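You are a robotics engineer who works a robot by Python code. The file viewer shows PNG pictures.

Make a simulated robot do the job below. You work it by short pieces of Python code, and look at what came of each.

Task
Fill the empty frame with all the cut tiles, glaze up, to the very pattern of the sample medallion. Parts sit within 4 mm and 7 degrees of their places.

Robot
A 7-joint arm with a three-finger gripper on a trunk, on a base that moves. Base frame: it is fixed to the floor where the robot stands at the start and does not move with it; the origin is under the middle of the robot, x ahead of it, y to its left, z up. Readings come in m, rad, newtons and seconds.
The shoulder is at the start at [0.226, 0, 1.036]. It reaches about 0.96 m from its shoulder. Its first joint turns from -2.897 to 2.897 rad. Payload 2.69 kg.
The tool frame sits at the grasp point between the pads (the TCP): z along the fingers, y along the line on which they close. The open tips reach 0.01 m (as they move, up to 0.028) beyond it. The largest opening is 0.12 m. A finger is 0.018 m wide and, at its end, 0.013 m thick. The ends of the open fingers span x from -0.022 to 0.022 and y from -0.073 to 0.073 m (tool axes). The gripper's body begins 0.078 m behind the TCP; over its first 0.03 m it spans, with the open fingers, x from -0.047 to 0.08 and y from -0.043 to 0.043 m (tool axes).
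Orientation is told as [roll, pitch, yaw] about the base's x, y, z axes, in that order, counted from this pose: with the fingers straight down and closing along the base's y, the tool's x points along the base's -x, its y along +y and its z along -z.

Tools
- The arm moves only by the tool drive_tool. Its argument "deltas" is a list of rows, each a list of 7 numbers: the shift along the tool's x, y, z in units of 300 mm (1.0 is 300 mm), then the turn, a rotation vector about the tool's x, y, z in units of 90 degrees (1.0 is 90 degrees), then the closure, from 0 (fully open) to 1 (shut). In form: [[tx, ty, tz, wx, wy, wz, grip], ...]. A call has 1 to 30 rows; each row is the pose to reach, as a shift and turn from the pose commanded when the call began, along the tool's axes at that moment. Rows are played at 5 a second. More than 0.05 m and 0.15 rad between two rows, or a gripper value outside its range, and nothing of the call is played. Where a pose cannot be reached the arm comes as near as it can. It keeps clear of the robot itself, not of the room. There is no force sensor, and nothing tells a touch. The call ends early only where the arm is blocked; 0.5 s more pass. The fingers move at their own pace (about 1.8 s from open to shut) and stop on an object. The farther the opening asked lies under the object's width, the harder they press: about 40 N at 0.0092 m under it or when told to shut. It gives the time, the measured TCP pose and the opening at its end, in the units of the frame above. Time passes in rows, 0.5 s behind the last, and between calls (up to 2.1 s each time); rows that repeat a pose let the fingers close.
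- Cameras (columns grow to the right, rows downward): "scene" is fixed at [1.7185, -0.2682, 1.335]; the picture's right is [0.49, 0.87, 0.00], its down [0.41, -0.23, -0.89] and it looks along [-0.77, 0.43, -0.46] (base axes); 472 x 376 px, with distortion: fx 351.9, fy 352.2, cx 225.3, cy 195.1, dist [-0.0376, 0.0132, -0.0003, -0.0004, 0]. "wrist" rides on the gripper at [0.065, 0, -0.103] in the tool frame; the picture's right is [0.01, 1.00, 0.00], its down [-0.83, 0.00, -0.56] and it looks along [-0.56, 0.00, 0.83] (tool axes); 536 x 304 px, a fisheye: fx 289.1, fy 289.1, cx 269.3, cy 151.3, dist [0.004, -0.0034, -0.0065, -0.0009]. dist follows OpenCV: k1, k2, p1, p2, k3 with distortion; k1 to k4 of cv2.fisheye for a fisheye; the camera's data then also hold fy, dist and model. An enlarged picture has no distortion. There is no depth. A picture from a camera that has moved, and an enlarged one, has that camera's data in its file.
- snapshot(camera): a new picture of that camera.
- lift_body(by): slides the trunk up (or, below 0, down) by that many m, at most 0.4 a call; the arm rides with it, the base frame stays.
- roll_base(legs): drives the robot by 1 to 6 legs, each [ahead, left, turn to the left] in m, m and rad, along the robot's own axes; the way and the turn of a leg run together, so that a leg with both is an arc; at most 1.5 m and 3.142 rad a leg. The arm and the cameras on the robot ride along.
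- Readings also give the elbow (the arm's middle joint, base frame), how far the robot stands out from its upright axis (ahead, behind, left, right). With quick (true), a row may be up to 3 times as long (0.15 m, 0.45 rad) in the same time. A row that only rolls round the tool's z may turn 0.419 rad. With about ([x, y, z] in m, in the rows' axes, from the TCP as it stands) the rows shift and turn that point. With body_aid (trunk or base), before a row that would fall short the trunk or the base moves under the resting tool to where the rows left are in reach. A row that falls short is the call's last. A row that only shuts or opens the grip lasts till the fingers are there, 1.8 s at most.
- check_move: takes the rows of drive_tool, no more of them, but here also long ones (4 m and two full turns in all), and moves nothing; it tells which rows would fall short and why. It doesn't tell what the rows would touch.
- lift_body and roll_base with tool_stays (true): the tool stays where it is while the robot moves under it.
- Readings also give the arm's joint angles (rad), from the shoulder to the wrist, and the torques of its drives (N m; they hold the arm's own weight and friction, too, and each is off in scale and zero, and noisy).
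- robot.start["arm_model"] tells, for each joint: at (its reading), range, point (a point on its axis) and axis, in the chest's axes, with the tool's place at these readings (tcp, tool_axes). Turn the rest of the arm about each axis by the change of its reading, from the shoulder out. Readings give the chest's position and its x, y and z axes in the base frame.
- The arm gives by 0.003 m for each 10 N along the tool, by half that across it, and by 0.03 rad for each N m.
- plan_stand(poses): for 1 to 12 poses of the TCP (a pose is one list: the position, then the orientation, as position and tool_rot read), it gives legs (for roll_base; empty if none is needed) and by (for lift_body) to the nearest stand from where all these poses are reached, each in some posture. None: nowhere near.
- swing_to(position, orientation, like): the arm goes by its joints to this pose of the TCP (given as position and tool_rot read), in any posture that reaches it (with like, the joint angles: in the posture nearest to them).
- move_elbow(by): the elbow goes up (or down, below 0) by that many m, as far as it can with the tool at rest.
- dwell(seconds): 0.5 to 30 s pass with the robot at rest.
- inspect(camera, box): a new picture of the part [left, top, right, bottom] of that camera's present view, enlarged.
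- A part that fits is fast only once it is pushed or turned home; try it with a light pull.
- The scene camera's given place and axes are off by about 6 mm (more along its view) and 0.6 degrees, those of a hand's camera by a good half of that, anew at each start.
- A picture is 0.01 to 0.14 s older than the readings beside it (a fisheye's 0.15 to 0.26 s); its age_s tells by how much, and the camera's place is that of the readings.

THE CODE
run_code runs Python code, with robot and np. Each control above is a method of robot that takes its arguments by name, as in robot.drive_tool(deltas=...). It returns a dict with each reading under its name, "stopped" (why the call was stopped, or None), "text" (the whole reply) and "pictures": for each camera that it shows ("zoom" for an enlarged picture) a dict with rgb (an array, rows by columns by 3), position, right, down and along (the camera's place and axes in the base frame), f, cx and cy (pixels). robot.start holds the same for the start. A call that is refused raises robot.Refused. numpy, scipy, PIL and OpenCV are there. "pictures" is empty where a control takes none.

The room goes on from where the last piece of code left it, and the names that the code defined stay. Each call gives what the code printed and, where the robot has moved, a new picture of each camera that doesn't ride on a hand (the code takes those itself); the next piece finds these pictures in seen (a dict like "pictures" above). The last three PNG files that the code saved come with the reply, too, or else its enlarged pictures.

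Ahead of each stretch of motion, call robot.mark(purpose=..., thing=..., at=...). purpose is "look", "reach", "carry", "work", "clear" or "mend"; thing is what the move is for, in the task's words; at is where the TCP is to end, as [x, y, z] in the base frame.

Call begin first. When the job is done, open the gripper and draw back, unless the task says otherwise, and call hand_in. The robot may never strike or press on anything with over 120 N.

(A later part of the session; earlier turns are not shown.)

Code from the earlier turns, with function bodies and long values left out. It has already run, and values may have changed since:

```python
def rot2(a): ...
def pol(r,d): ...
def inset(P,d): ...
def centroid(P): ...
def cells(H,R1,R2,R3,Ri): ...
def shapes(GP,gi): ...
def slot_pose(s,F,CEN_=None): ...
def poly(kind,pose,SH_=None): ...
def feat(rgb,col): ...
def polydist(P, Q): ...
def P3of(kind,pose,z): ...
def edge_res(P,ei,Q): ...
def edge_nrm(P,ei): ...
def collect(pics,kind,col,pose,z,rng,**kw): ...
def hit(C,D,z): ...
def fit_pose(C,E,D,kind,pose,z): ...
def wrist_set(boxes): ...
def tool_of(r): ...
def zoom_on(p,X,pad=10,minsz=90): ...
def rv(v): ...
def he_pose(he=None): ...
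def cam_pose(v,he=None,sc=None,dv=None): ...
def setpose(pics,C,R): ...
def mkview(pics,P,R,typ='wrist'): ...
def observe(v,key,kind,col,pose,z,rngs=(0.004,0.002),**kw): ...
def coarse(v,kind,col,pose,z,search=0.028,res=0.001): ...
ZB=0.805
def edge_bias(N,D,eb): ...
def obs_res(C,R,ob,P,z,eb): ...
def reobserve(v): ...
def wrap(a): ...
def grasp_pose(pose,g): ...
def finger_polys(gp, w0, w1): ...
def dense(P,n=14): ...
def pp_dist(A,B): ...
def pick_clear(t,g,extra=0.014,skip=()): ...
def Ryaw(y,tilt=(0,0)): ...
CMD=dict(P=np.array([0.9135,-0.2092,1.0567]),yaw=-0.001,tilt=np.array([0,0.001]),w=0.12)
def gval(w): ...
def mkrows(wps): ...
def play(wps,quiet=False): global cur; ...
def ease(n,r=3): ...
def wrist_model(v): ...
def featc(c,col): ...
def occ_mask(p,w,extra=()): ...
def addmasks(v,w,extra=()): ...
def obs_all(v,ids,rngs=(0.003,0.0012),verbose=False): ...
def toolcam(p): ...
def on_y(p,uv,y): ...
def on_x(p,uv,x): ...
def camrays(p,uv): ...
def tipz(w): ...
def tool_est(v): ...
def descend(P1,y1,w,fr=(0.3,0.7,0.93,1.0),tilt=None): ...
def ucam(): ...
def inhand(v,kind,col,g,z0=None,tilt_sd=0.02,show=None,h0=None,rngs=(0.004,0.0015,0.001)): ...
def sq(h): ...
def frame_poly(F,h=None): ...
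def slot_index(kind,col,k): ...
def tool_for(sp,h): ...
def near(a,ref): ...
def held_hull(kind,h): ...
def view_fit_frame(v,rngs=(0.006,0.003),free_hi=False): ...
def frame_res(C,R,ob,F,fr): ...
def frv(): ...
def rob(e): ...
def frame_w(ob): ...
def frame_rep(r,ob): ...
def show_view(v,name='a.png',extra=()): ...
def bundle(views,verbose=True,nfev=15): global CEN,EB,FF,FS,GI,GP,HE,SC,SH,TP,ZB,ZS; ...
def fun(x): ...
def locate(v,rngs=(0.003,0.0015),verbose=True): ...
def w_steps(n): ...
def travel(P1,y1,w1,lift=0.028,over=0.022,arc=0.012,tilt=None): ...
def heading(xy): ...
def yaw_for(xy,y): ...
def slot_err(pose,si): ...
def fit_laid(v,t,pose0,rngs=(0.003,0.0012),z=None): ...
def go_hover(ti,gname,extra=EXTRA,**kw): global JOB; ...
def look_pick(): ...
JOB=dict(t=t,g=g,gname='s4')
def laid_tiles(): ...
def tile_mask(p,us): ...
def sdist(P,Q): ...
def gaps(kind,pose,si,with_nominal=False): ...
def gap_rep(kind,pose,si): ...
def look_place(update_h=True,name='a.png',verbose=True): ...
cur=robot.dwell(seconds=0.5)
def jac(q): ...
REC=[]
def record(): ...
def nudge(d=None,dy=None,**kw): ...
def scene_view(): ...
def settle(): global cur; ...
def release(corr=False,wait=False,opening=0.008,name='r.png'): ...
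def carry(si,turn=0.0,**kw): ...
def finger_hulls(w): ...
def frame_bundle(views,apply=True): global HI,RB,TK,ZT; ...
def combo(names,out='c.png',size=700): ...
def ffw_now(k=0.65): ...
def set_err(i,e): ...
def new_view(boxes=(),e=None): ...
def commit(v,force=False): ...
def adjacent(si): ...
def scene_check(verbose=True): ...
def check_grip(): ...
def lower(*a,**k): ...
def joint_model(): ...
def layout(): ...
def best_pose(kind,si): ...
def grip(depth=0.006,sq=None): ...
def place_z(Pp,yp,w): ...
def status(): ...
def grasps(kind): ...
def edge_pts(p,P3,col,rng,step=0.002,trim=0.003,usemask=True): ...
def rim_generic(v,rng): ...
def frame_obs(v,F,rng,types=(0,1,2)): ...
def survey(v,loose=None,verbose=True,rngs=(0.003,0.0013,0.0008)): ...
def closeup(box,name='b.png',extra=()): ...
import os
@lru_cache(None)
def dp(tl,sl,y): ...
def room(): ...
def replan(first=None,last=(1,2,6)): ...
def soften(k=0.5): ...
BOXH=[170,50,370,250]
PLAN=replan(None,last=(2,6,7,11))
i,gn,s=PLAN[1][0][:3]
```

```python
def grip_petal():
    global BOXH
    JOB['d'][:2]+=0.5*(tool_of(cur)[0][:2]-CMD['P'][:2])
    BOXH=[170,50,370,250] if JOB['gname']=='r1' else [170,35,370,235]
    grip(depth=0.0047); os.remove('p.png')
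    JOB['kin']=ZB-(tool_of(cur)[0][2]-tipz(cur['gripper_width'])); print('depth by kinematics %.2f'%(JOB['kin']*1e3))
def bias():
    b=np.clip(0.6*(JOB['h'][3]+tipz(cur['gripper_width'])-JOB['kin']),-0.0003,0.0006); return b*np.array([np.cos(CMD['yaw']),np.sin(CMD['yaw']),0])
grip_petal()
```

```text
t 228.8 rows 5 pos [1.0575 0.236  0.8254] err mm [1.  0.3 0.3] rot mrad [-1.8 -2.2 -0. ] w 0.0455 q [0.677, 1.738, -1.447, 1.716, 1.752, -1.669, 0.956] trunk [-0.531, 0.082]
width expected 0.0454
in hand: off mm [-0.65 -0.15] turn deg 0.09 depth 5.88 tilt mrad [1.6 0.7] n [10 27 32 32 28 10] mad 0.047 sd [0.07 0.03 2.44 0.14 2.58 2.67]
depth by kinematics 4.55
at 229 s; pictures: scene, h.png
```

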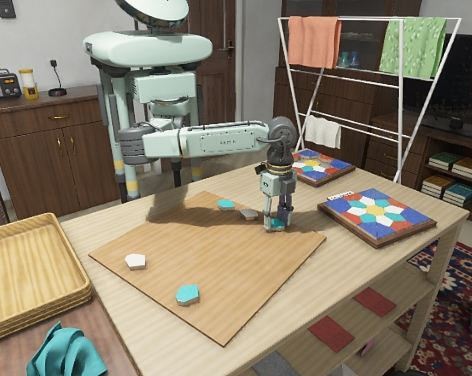

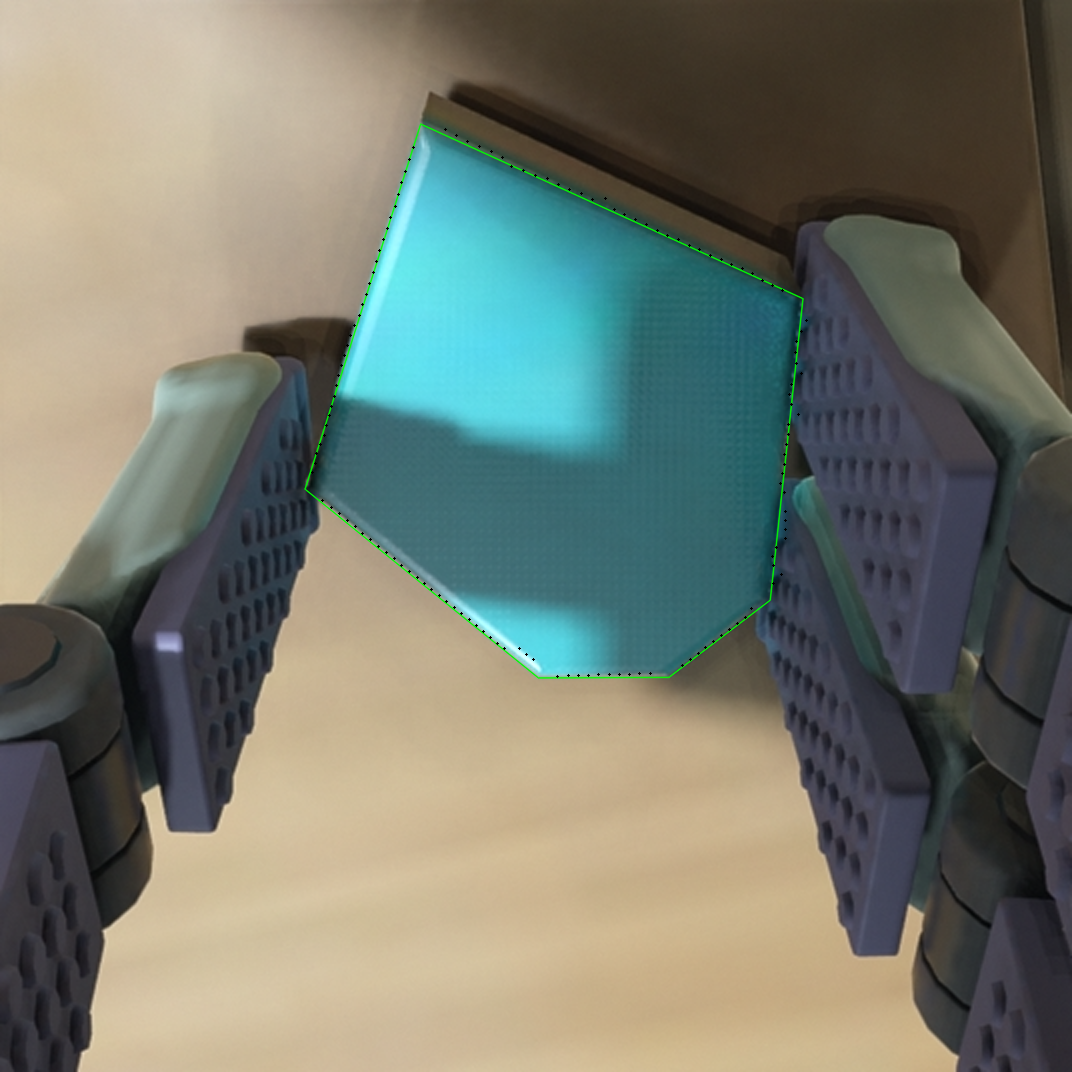

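```python
check_grip(); OFF=np.array([0.0004,0.0011,0.0005]); carry(11); print(bias()*1e3)
```

```text
slot 11 ('petal', 'teal') aim [ 0.19 -0.89  0.24] {0: 1.87, 12: 1.53, 13: 1.48, 14: 1.63, 20: 0.92} yaw 6 -> 11 q7 1.94 (np.float64(0.8356965051021609), 'tiles')
t 232.3 rows 16 pos [0.7386 0.5678 0.8463] err mm [ 0.8 -1.   0.8] rot mrad [ 1.1 -5.9 -2.1] w 0.0455 q [-0.195, 1.871, -1.457, 1.864, 1.885, -1.59, 1.895] trunk [-0.531, 0.082]
in hand: off mm [-0.36 -0.37] turn deg 0.31 depth 5.30 tilt mrad [2.6 0.6] n [10 28 32 32 25 10] mad 0.088 sd [0.07 0.03 2.56 0.15 2.89 2.65]
view d [-0.4 -0.6  0.2  1.2  2.4 -1.6] sd [0.08 0.09 0.06] est-cmd [ 0.22 -0.06  1.11] yaw -3.8 tiles seen [1, 3, 4, 5, 6, 7, 9, 10, 11, 15, 16, 17, 19, 20]
   t2s1:78/-0.04 t2s2:45/0.79 t2s3:42/-0.08
   tile 1 err [ 0.94 -0.74  0.66] moved [-0.33  0.24] n 31 med -0.02 mad 0.05 sd [0.1  0.11]
   tile 6 err [ 0.95 -0.99 -0.41] moved [0.2 0.4] n 51 med 0.05 mad 0.05 sd [0.13 0.12]
   tile 15 err [ 1.58 -0.97 -0.18] moved [-0.2   0.08] n 74 med 0.27 mad 0.27 sd [0.11 0.14]
   tile 19 err [ 1.81  0.25 -0.2 ] moved [ 0.57 -0.02] n 29 med -0.14 mad 0.14 sd [0.12 0.15]
aim [ 0.2  -0.93  0.26] now [ 0.04 -2.07  0.13] gaps now {0: 2.2, 12: 0.77, 13: 1.77, 14: 0.55, 20: 0.23} bottom over floor 20.3 | to go [ -0.04   1.15 -10.93] 0.13 deg tiles
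[0.5896 0.111  0.    ]
at 233 s; pictures: scene, a.png
```

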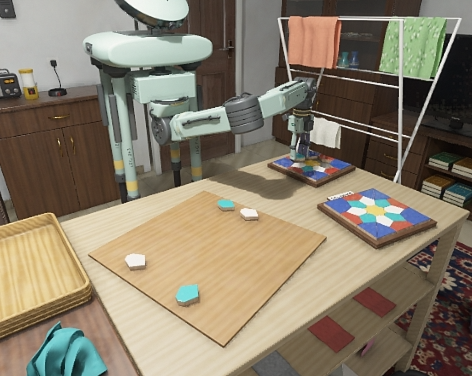

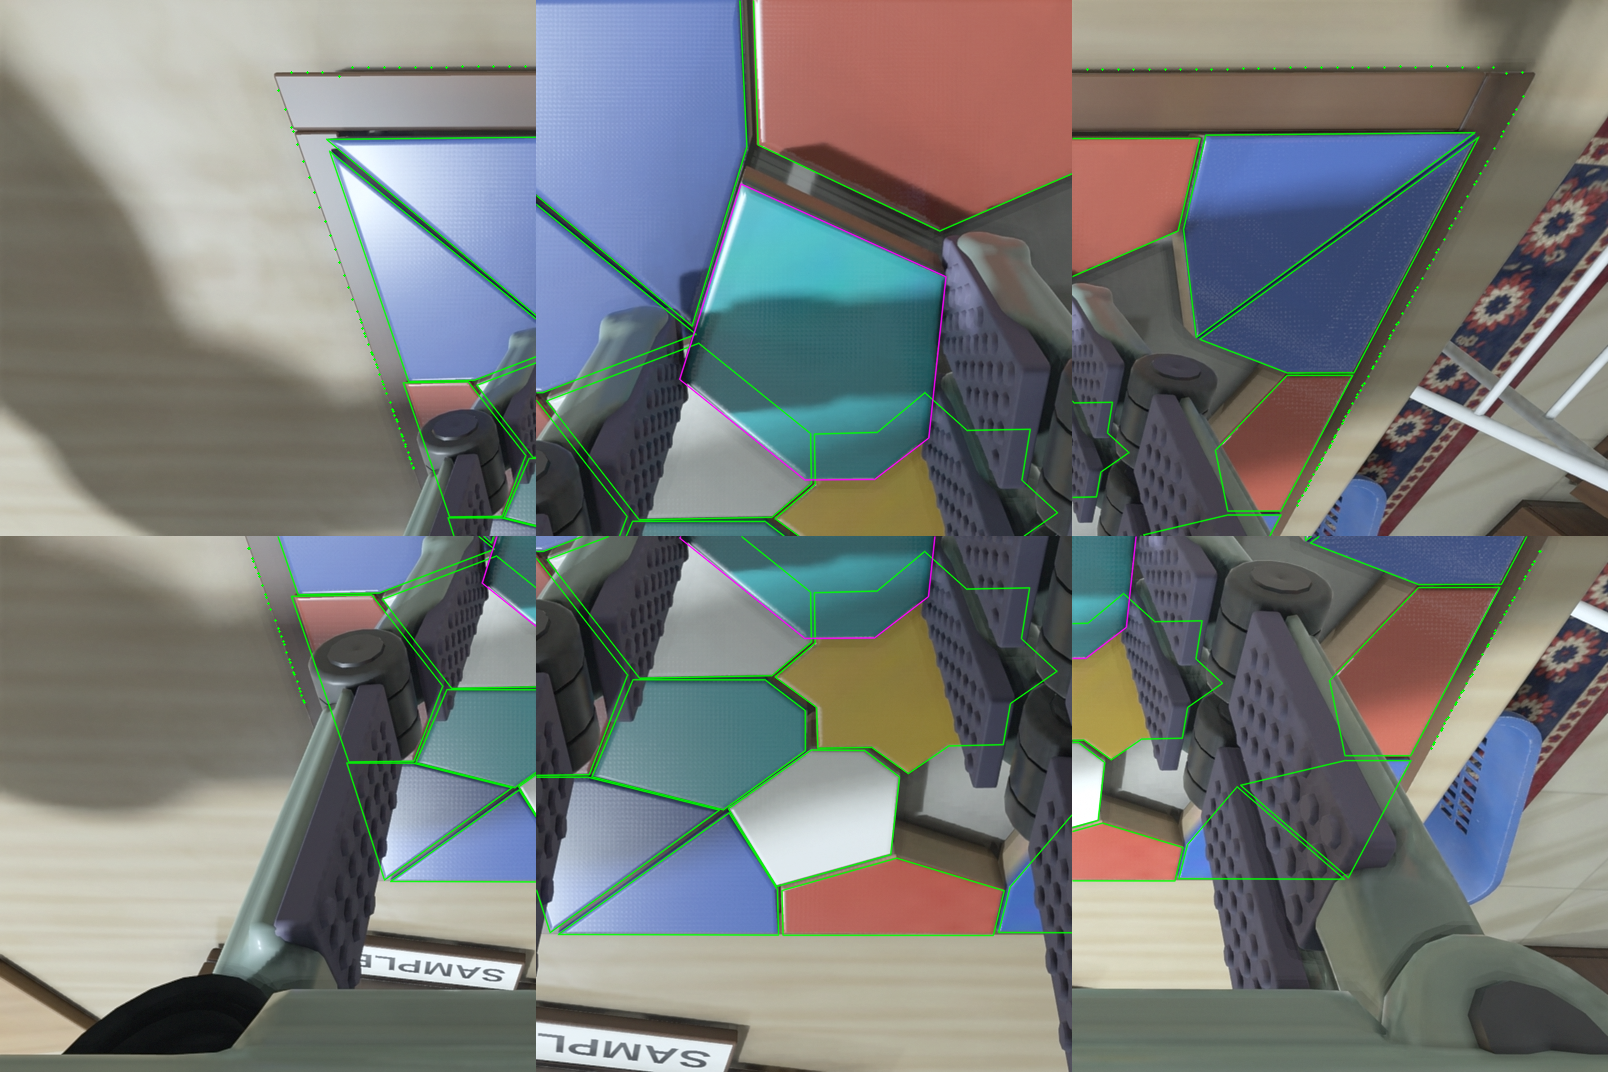

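```python
lower(dz=0.0002,ffw=0.6*bias()+np.array([0,0.0002,0]))
```

```text
t 233.9 rows 4 pos [0.7384 0.5679 0.8354] err mm [ 1.  -1.8  0.6] rot mrad [ 0.9 -4.9  2.6] w 0.0455 q [-0.199, 1.855, -1.473, 1.871, 1.868, -1.58, 1.892] trunk [-0.531, 0.082]
in hand: off mm [-0.3  -0.42] turn deg 0.47 depth 5.38 tilt mrad [2.7 1.5] n [10 28 32 32 20 10] mad 0.114 sd [0.07 0.03 2.36 0.17 2.91 2.72]
view d [-0.5 -0.6  0.2  0.6 -0.3 -1.1] sd [0.09 0.09 0.06] est-cmd [ 0.16 -0.3   0.76] yaw 1.5 tiles seen [1, 3, 4, 5, 6, 7, 9, 10, 11, 15, 16, 17, 19, 20]
   t2s1:79/-0.03 t2s2:45/0.61 t2s3:43/-0.02
   tile 11 err [ 0.81 -0.11 -0.32] moved [-0.18 -0.39] n 87 med -0.01 mad 0.06 sd [0.13 0.12]
   tile 15 err [ 1.74 -0.87 -0.19] moved [0.04 0.17] n 64 med 0.33 mad 0.33 sd [0.12 0.14]
   tile 19 err [1.36 0.91 0.15] moved [-0.1   0.54] n 11 med -0.04 mad 0.04 sd [0.17 0.09]
aim [ 0.22 -1.01  0.23] now [-0.17 -1.44  0.7 ] gaps now {0: 2.47, 12: 1.57, 13: 1.11, 14: 1.03, 20: 0.75} bottom over floor 9.1 | to go [0.29 0.48 0.14] -0.46 deg tiles
dq [ -4. -16. -16.   7. -21.  10.  -2.] de [-0.06 -0.23 -0.34  0.27 -1.6   5.21]
at 234 s; pictures: scene, a.png
```

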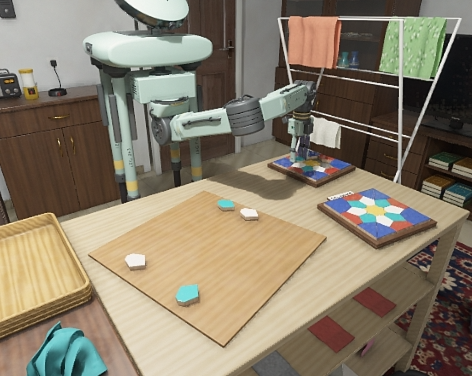

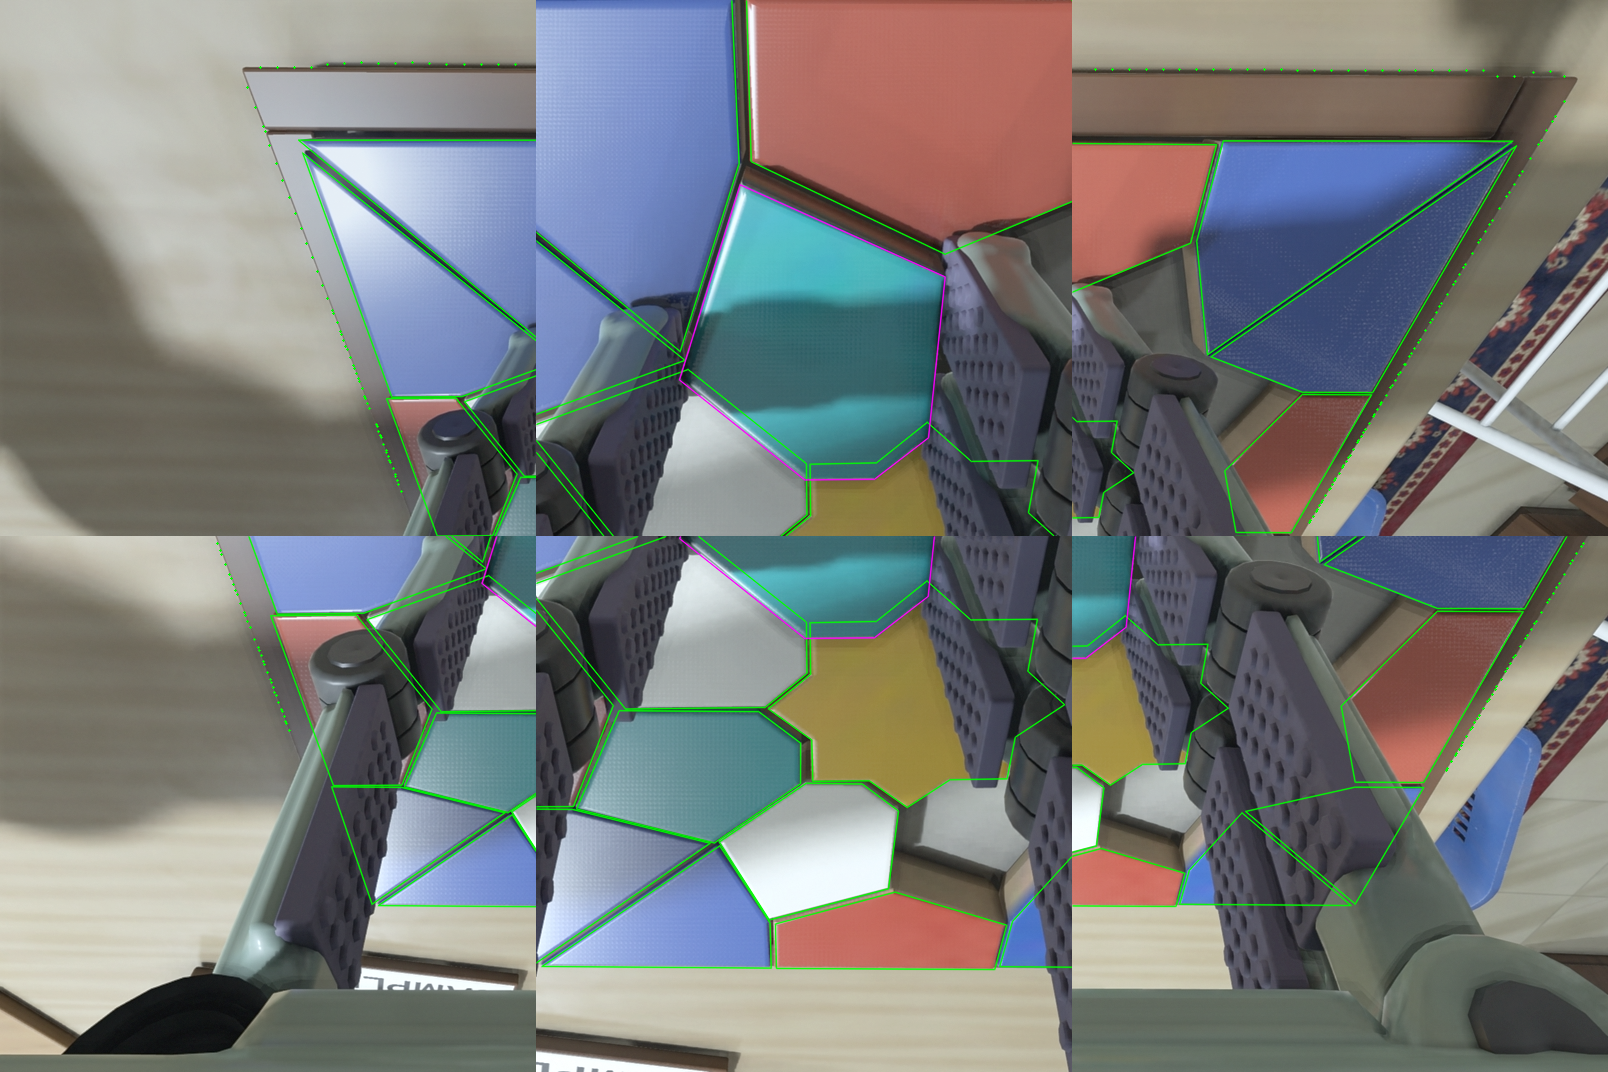

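```python
os.remove('a.png'); release(wait=True); status(); room()
```

```text
t 235.0 rows 1 pos [0.7384 0.568  0.8352] err mm [ 1.  -1.7  0.4] rot mrad [ 1.9 -4.7  2.6] w 0.0529 q [-0.199, 1.855, -1.473, 1.871, 1.866, -1.58, 1.892] trunk [-0.531, 0.082]
view d [-0.6 -0.6 -0.1  0.6 -0.8 -1. ] sd [0.09 0.09 0.06] est-cmd [ 0.11 -0.33  0.55] yaw 1.6 tiles seen [1, 3, 4, 5, 6, 7, 8, 9, 10, 11, 15, 16, 17, 19, 20]
   t2s1:77/-0.03 t2s2:45/0.63 t2s3:40/0.02
   tile 8 err [ 0.94 -1.35 -0.5 ] moved [1.07 0.29] n 110 med 0.09 mad 0.09 sd [0.12 0.1 ]
   tile 15 err [ 1.62 -0.93 -0.26] moved [-0.09  0.  ] n 69 med 0.21 mad 0.21 sd [0.11 0.15]
   tile 19 err [1.4  0.93 0.08] moved [-0.05  0.46] n 15 med -0.02 mad 0.04 sd [0.16 0.1 ]
   tile 20 err [1.3  0.06 1.1 ] moved [ 0.61 -0.04] n 47 med -0.04 mad 0.05 sd [0.12 0.11]
LAID 8 err [ 0.94 -1.35 -0.5 ] shift at release [ 1.07  0.29 -1.2 ] gaps {0: 1.46, 12: 0.59, 13: 2.12, 14: 1.49, 20: 0.37}
laid {10: [0.04, 1.05, -0.04], 18: [1.07, -0.91, 0.84], 12: [2.13, 0.09, 1.16], 13: [0.06, -0.89, -0.25], 20: [1.71, -0.08, 1.02], 19: [0.83, -1.22, -0.26], 8: [-1.18, 0.07, 0.05], 11: [0.94, -1.35, -0.5], 14: [0.08, -1.59, 0.3], 15: [-0.71, -0.56, 0.15], 5: [0.97, 0.11, -0.34], 4: [-0.0, 0.61, -0.32], 16: [1.66, -0.94, -0.23], 9: [-0.78, -0.02, -0.05], 17: [0.78, -0.68, -0.58], 3: [1.37, 0.56, -0.06], 0: [1.0, 0.13, 1.25]}
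tightest [(0.0, (19, 'rim')), (0.02, (3, 'rim')), (0.03, (18, 'rim')), (0.1, (3, 'rim')), (0.3, (5, 'rim')), (0.33, (19, 'rim')), (0.34, (5, 17)), (0.36, (10, 'rim')), (0.39, (12, 16)), (0.41, (10, 'rim'))]
1 teal aim [ 1.17  0.37 -0.22] {0: 0.97, 17: 2.16, 3: 1.27, 4: 1.09, 2: 2.02}
2 white aim [0.2  0.67 0.1 ] {0: 1.24, 1: 2.02, 10: 1.16, 8: 1.23, 6: 1.84}
6 teal aim [-0.45 -0.07  0.21] {0: 1.29, 2: 1.84, 8: 1.01, 9: 1.46, 7: 1.25}
7 white aim [ 0.   -0.67 -0.1 ] {0: 1.57, 6: 1.25, 15: 1.52, 13: 1.18, 11: 1.8}
at 236 s; pictures: scene, r.png
```

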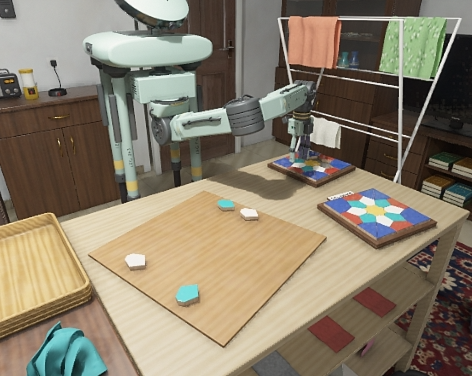

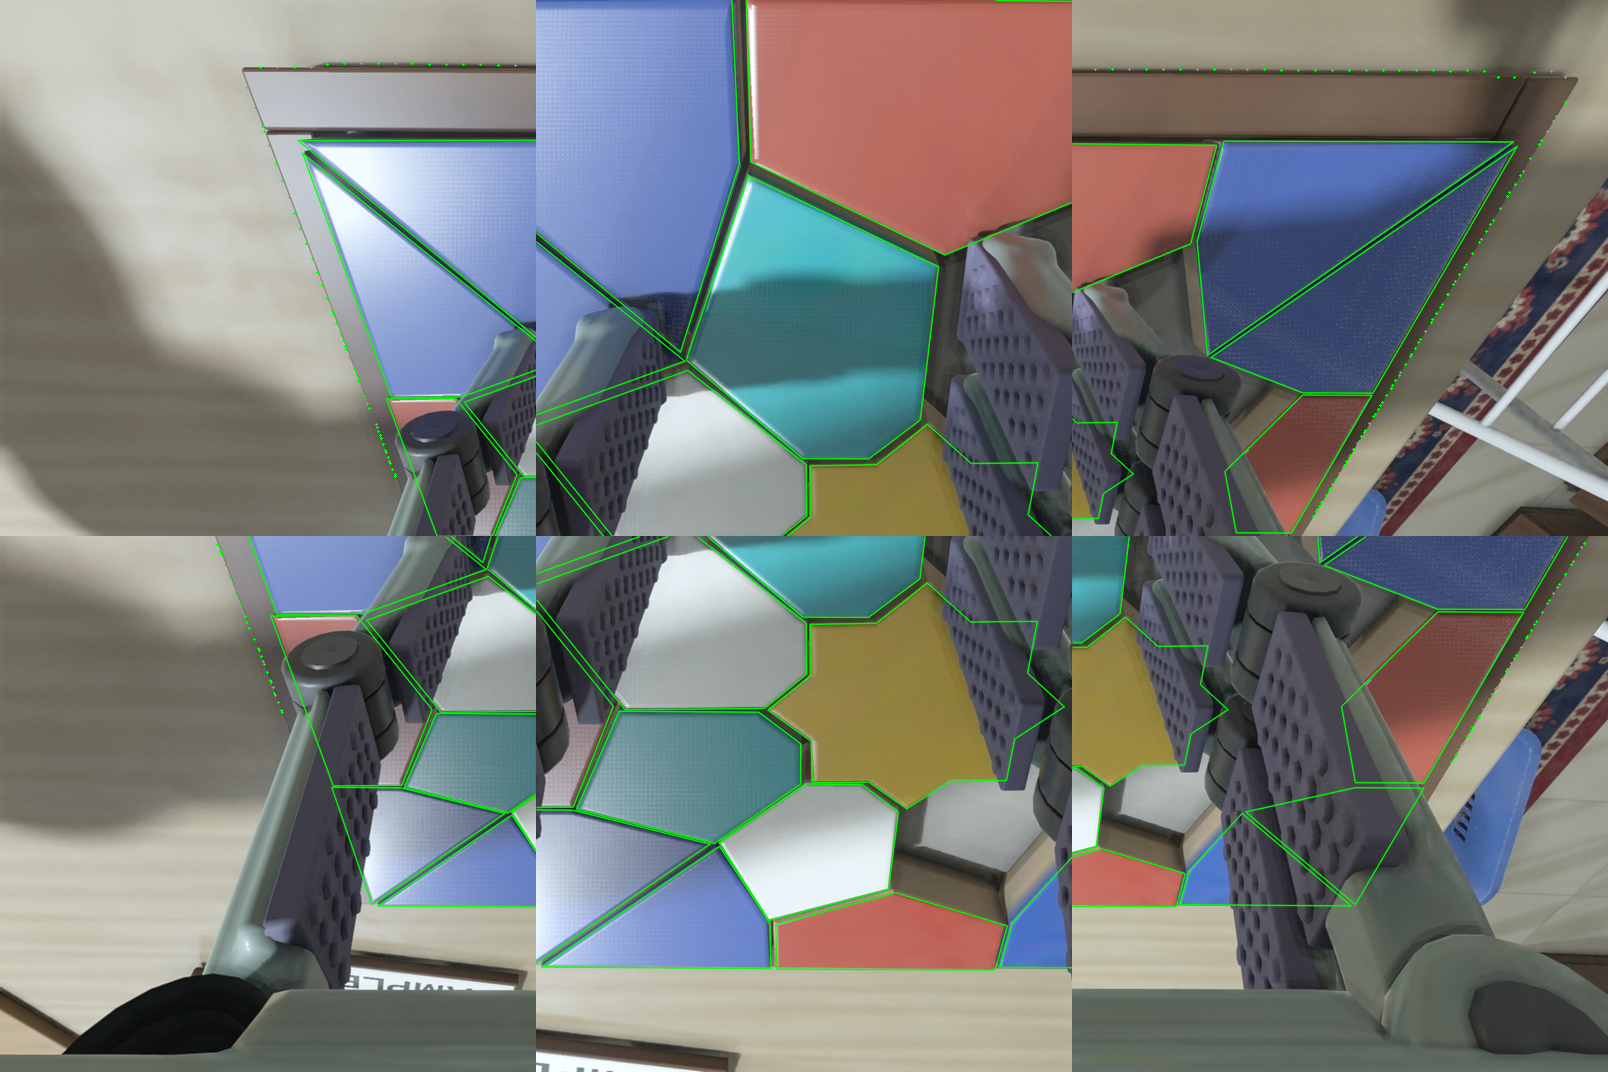

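```python
os.remove('r.png'); go_hover(18,'r1')
```

```text
tile 18 teal clear (0.044746832567051656, 13) yaw 11 -> 48 q7 0.43
t 239.0 rows 16 pos [0.8959 0.1664 0.8524] err mm [ 2.7 -1.   0.9] rot mrad [ 0.6  2.1 -3.1] w 0.0582 q [1.072, 1.724, -1.236, 2.265, 1.909, -1.724, 0.419] trunk [-0.531, 0.082]
seen [13, 18] view d [ 0.4 -0.2  0.7 -0.6  0.5  0.1] est-cmd [ 3.1 -1.2  1.6] tile d [ 0.   0.1 -4.2] n [ 4 13 20 25 13  4] mad 0.036 | to go [ -3.2   1.3 -27.6] -0.07 deg
at 239 s; pictures: scene, p.png
```

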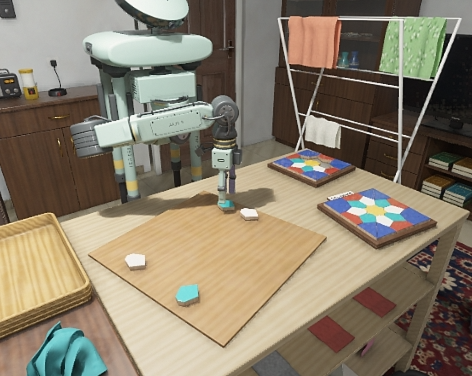

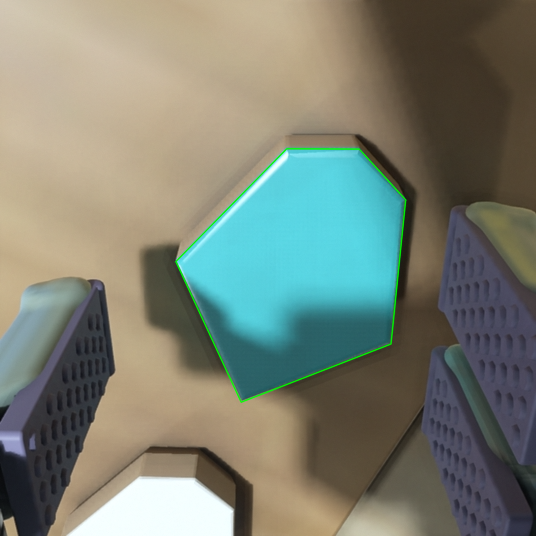

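```python
grip_petal()
```

```text
t 240.7 rows 5 pos [0.8918 0.1673 0.8243] err mm [ 0.4 -0.9 -0.8] rot mrad [ 0.6  2.1 -1.9] w 0.0458 q [1.077, 1.688, -1.295, 2.306, 1.847, -1.696, 0.433] trunk [-0.531, 0.082]
width expected 0.0454
in hand: off mm [ 0.33 -0.19] turn deg -0.01 depth 5.10 tilt mrad [ 1.4 -0.4] n [10 28 32 32 28 10] mad 0.044 sd [0.07 0.03 2.17 0.13 2.48 2.5 ]
depth by kinematics 5.64
at 241 s; pictures: scene, h.png
```

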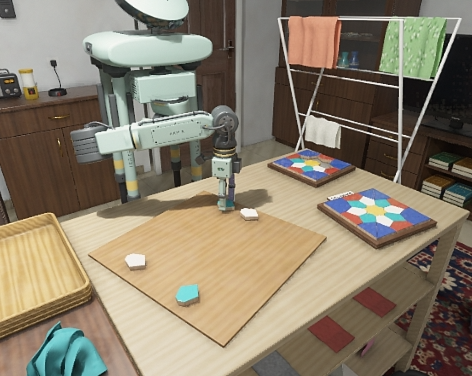

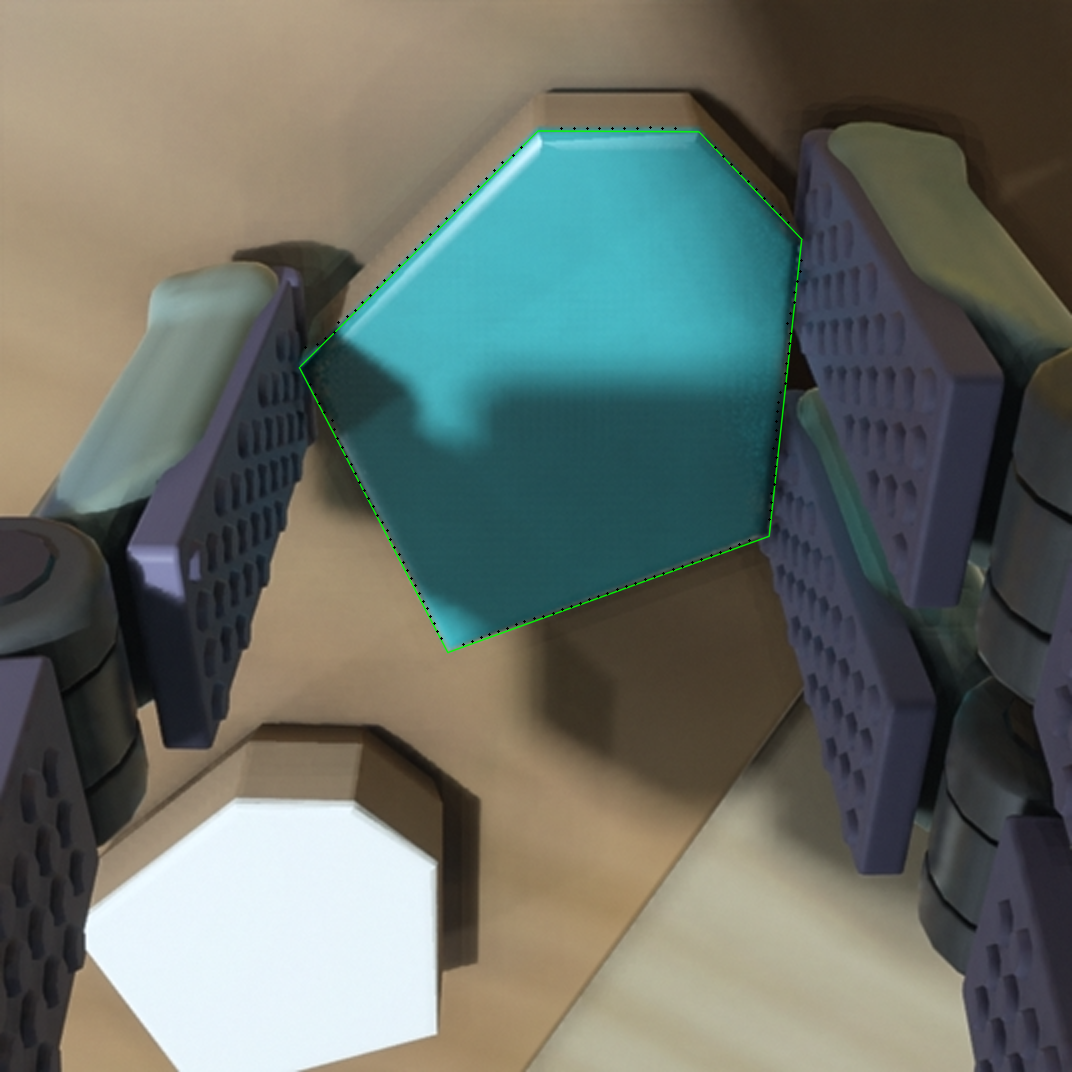

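```python
check_grip(); OFF=np.array([0.0003,0.0012,0.0005]); carry(1); print(bias()*1e3)
```

```text
slot 1 ('petal', 'teal') aim [ 1.17  0.37 -0.22] {0: 1.0, 3: 1.27, 4: 1.08, 10: 2.74, 17: 2.17} yaw 47 -> 55 q7 0.86 (np.float64(0.8356965051021609), 'tiles')
t 244.2 rows 16 pos [0.8292 0.629  0.8483] err mm [0.8 0.4 2. ] rot mrad [ 0.3 -1.4 -3.4] w 0.0458 q [-0.295, 1.847, -1.538, 1.482, 1.841, -1.627, 0.827] trunk [-0.531, 0.082]
in hand: off mm [ 0.51 -0.24] turn deg 0.09 depth 4.94 tilt mrad [-0.8 -2.2] n [10 28 32 32 28 10] mad 0.035 sd [0.08 0.03 2.15 0.14 2.5  2.62]
view d [ 1.3 -0.9  0.5 -0.4  0.5 -1.2] sd [0.08 0.08 0.05] est-cmd [1.97 0.31 1.95] yaw -4.6 tiles seen [0, 6, 7, 8, 10, 11, 14, 15, 16, 17, 19, 20]
   t2s0:84/-0.04 t2s1:68/-0.03 t2s3:14/0.00
   tile 15 err [ 2.02 -0.59 -0.15] moved [0.29 0.4 ] n 37 med 0.05 mad 0.05 sd [0.09 0.09]
aim [ 1.11  0.4  -0.23] now [ 2.76 -0.77 -0.42] gaps now {0: 1.36, 3: -0.77, 4: 1.62, 17: 1.07} bottom over floor 21.4 | to go [ -1.82   0.85 -12.54] 0.20 deg tiles
[-0.1707 -0.2467 -0.    ]
at 245 s; pictures: scene, a.png
```

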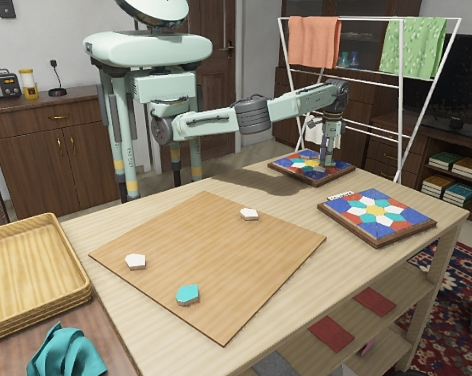

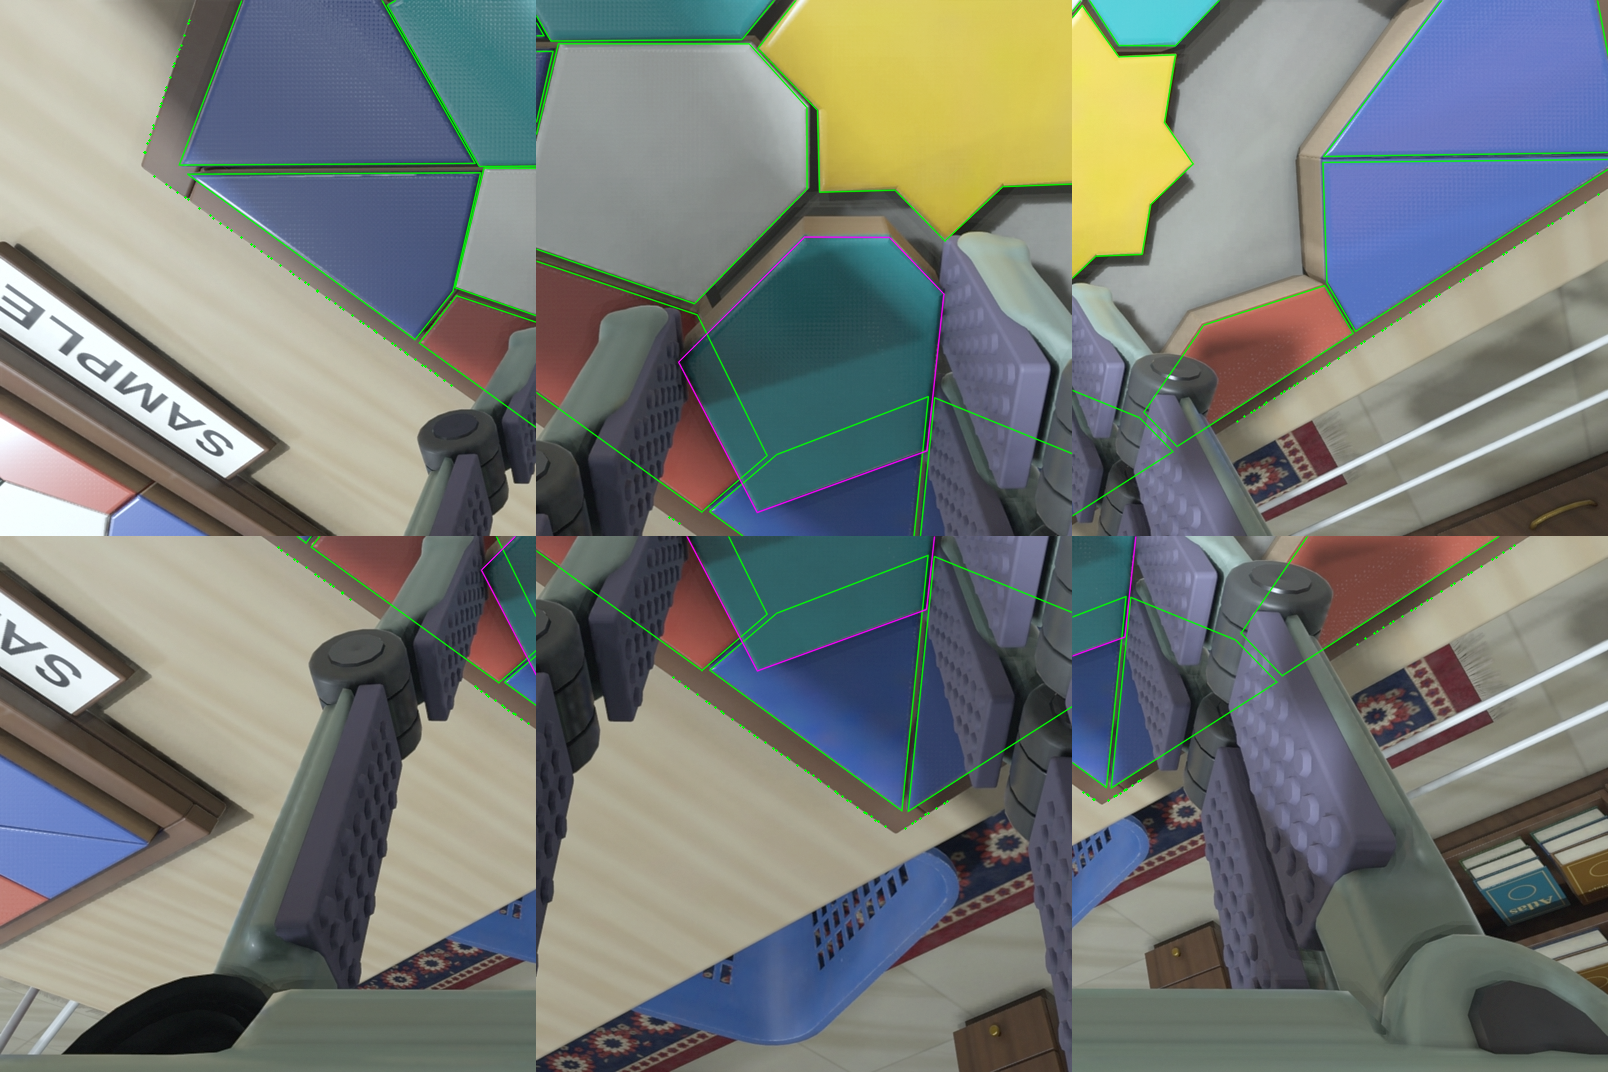

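```python
for a,b in zip(REC[:-1],REC[1:]):
    if 'P' in a and -0.022<b['P'][2]-a['P'][2]<-0.005 and np.linalg.norm(b['P'][:2]-a['P'][:2])<0.005:
        print(np.round(a['P'][:2],3),'dcmd',np.round((b['P']-a['P'])*1e3,1),'e0',np.round(a['e'][:3]*1e3,2),'e1',np.round(b['e'][:3]*1e3,2),'dq',np.round((b['q']-a['q'])*1e3))
print(REC[-1])
```

```text
{'t': 244.7, 'q': array([-0.295,  1.847, -1.538,  1.482,  1.843, -1.628,  0.827]), 'tau': array([ 0.49, 20.12,  9.91, -2.33,  0.02,  0.03, -0.12]), 'e': array([ 0.002 ,  0.0003,  0.0019, -0.0002, -0.0009, -0.0046]), 'cmd': {'P': array([0.8284, 0.6286, 0.8463]), 'yaw': 0.9654117115963954, 'tilt': array([0., 0.]), 'w': np.float64(0.041407600238506134)}}
at 245 s; pictures: none, as the robot has not moved
```

```python
D=[]
for a,b in zip(REC[:-1],REC[1:]):
    dP=b['cmd']['P']-a['cmd']['P']
    if -0.022<dP[2]<-0.005 and np.linalg.norm(dP[:2])<0.005:
        print(np.round(a['cmd']['P'][:2],3),'yaw %.0f'%np.degrees(a['cmd']['yaw']),'dcmd',np.round(dP*1e3,1),'e0',np.round(a['e'][:3]*1e3,2),'e1',np.round(b['e'][:3]*1e3,2),'dq',np.round((b['q']-a['q'])*1e3))
        D.append(np.r_[dP,a['e'][:3],b['e'][:3]]*1e3)
D=np.array(D)
for k in range(3):
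    X=np.c_[np.ones(len(D)),D[:,3+k]]; c=np.linalg.lstsq(X,D[:,6+k],rcond=None)[0]
    print(k,'e1=',np.round(c,2),'rms',np.round(np.std(D[:,6+k]-X@c),2),'rms if same',np.round(np.sqrt(np.mean((D[:,6+k]-D[:,3+k])**2)),2))
```

```text
[0.872 0.618] yaw 11 dcmd [  0.3   0.8 -19.2] e0 [0.14 0.63 0.08] e1 [0.56 1.96 1.  ] dq [  0. -28. -14.  10. -28.  23.   5.]
[0.815 0.695] yaw 236 dcmd [  0.3   0.2 -20.2] e0 [-0.39  0.18  0.55] e1 [0.04 0.93 0.63] dq [  4. -31. -11.  14. -25.  21.   5.]
[0.714 0.677] yaw 146 dcmd [  0.8  -0.4 -20.2] e0 [-1.63  1.9   2.85] e1 [-0.76  0.44  2.95] dq [ 10. -32. -14.  26. -35.  25.   4.]
[0.705 0.534] yaw 236 dcmd [ -0.7   0.8 -18.3] e0 [-0.02 -0.5  -0.25] e1 [ 0.86 -0.09  0.52] dq [ -5. -28. -30.  13. -36.  18.  -2.]
[0.697 0.587] yaw 101 dcmd [ -0.2  -0.7 -20.5] e0 [-1.31 -0.08  0.97] e1 [-0.22 -1.15  1.78] dq [  5. -14. -34.  20. -21.  33.   2.]
[0.857 0.668] yaw 56 dcmd [  0.6   0.2 -15.8] e0 [-1.34  0.73  0.62] e1 [-1.09 -0.4   2.65] dq [  4.  -7. -24.  14.   0.  26.  11.]
[0.879 0.565] yaw 146 dcmd [ -1.6   0.6 -12.8] e0 [ 1.4  -0.07  2.01] e1 [ 1.17 -0.28  1.92] dq [  0. -19. -11.  16. -19.  14.  12.]
[0.85  0.525] yaw -34 dcmd [ -0.6  -0.5 -11.6] e0 [0.41 0.79 0.32] e1 [ 0.27 -0.54  0.57] dq [  4. -15. -14.  16. -18.  14.  14.]
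[0.688 0.635] yaw -34 dcmd [ -0.3   0.5 -10.6] e0 [ 0.04 -0.54 -0.53] e1 [ 0.04 -0.41  0.88] dq [ -1. -14. -10.   9. -14.  11.   7.]
[0.764 0.687] yaw 10 dcmd [  0.2  -0.6 -20.7] e0 [-0.64  0.82  1.25] e1 [-1.23  0.3   1.4 ] dq [  9. -29. -14.  26. -26.  24.  12.]
[0.746 0.505] yaw 56 dcmd [  0.   -0.4 -10.7] e0 [ 0.02  0.95 -0.33] e1 [-0.61  0.01 -0.58] dq [  2. -14. -19.  16. -21.  12.   7.]
[0.774 0.548] yaw 55 dcmd [  0.5   0.3 -11. ] e0 [-0.57 -0.05  0.76] e1 [-0.22  0.34  0.87] dq [ -2. -15. -15.   7. -21.  10.   3.]
[0.811 0.554] yaw -35 dcmd [  0.2   0.2 -10.2] e0 [-0.62  0.59  0.4 ] e1 [-0.2   0.47  0.81] dq [  0. -14. -14.   7. -16.  12.  13.]
[0.834 0.589] yaw 11 dcmd [ -0.3  -0.6 -11.5] e0 [0.11 1.36 0.3 ] e1 [ 0.24 -0.19  0.76] dq [  7. -15. -10.  19. -18.  14.   9.]
[0.738 0.569] yaw 11 dcmd [ -0.4   0.9 -10.7] e0 [ 0.22 -0.06  1.11] e1 [ 0.16 -0.3   0.76] dq [ -4. -16. -16.   7. -21.  10.  -2.]
0 e1= [0.12 0.66] rms 0.42 rms if same 0.53
1 e1= [-0.04  0.26] rms 0.68 rms if same 0.92
2 e1= [0.63 0.74] rms 0.58 rms if same 0.77
at 245 s; pictures: none, as the robot has not moved
```

```python
lower(dz=0.0002,ffw=np.array([-0.0003,0.0002,0]))
```

```text
t 245.8 rows 4 pos [0.8265 0.6295 0.8368] err mm [-0.3  0.2  2.9] rot mrad [-1.1 -1.7  4.2] w 0.0458 q [-0.298, 1.829, -1.546, 1.494, 1.826, -1.614, 0.829] trunk [-0.531, 0.082]
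in hand: off mm [ 0.39 -0.22] turn deg -0.01 depth 5.13 tilt mrad [-2.1 -1.3] n [10 28 32 32 28 10] mad 0.035 sd [0.07 0.03 2.08 0.13 2.5  2.54]
view d [ 0.7 -0.4  0.8 -0.1 -0.4 -1.4] sd [0.09 0.09 0.05] est-cmd [0.78 0.84 2.68] yaw 0.8 tiles seen [0, 6, 7, 8, 10, 11, 14, 15, 16, 17, 19, 20]
   t2s0:85/-0.03 t2s1:68/-0.05 t2s3:13/0.02
aim [ 1.08  0.43 -0.22] now [0.27 0.86 0.06] gaps now {0: 0.78, 3: 2.26, 4: 0.93, 10: 2.12, 17: 2.53} bottom over floor 9.8 | to go [ 0.86 -0.27 -0.93] -0.28 deg tiles
dq [ -2. -18.  -8.  12. -17.  14.   2.] de [-1.19  0.53  0.73 -0.54 -0.28  5.38]
at 246 s; pictures: scene, a.png
```

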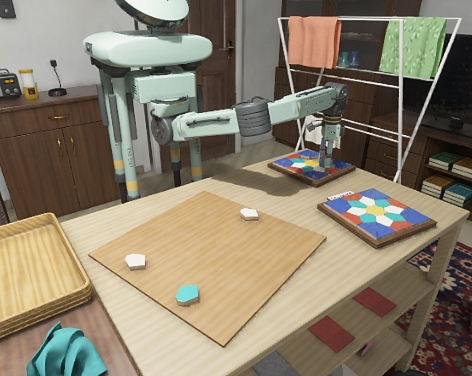

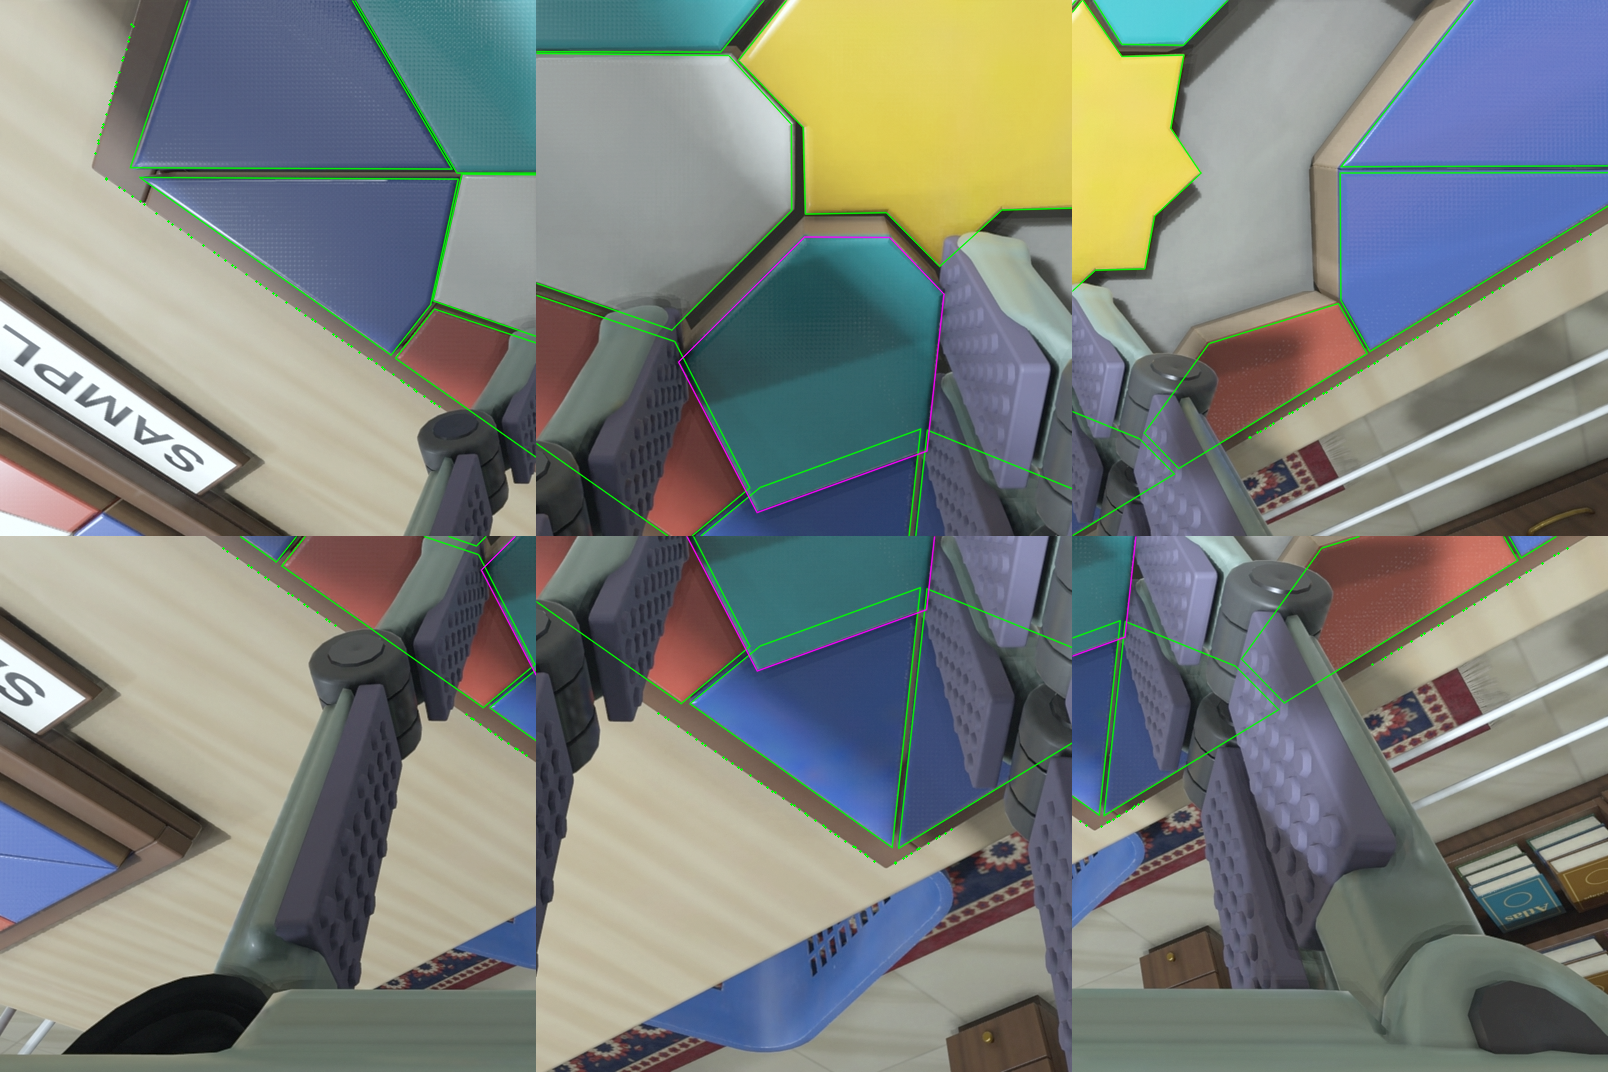

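```python
os.remove('a.png'); release(wait=True); status(); room()
```

```text
t 246.8 rows 1 pos [0.8275 0.6301 0.8357] err mm [0.7 0.8 1.8] rot mrad [-0.6 -0.8  2.2] w 0.0530 q [-0.297, 1.827, -1.548, 1.496, 1.824, -1.614, 0.829] trunk [-0.531, 0.082]
view d [ 0.3 -0.7  0.4 -0.3 -0.2 -1.2] sd [0.08 0.09 0.05] est-cmd [0.77 0.87 1.65] yaw 1.0 tiles seen [0, 6, 7, 8, 10, 11, 14, 15, 16, 17, 18, 19, 20]
   t2s0:86/-0.02 t2s1:72/-0.05 t2s3:13/-0.02
   tile 18 err [ 0.09  0.82 -0.74] moved [-0.17 -0.07] n 127 med 0.06 mad 0.06 sd [0.09 0.1 ]
LAID 18 err [ 0.09  0.82 -0.74] shift at release [-0.17 -0.07 -0.79] gaps {0: 0.58, 3: 2.2, 4: 1.04, 10: 2.15, 17: 2.61}
laid {10: [0.18, 1.19, -0.06], 18: [1.07, -0.91, 0.84], 12: [2.13, 0.09, 1.16], 13: [0.06, -0.89, -0.25], 20: [1.71, -0.08, 1.02], 19: [0.98, -1.12, -0.25], 8: [-1.2, 0.03, -0.07], 11: [0.9, -1.29, -0.46], 14: [0.08, -1.59, 0.3], 15: [-0.65, -0.57, 0.1], 5: [1.01, 0.18, -0.29], 4: [0.06, 0.64, -0.29], 16: [2.0, -0.61, -0.08], 9: [-0.86, -0.16, 0.05], 17: [0.64, -0.61, -0.61], 1: [0.09, 0.82, -0.74], 3: [1.23, 0.38, -0.12], 0: [0.74, 0.29, 1.29]}
tightest [(0.03, (18, 'rim')), (0.11, (19, 'rim')), (0.12, (16, 17)), (0.12, (3, 'rim')), (0.21, (10, 'rim')), (0.27, (3, 'rim')), (0.28, (5, 'rim')), (0.29, (10, 'rim')), (0.39, (5, 17)), (0.42, (16, 17))]
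2 white aim [ 0.07  0.85 -0.23] {0: 1.23, 1: 1.11, 10: 1.35, 8: 0.96, 6: 1.76}
6 teal aim [-0.58  0.01  0.15] {0: 1.2, 2: 1.76, 8: 0.93, 9: 1.37, 7: 1.26}
7 white aim [-0.11 -0.6  -0.1 ] {0: 1.4, 6: 1.26, 15: 1.39, 13: 1.1, 11: 1.81}
at 247 s; pictures: scene, r.png
```

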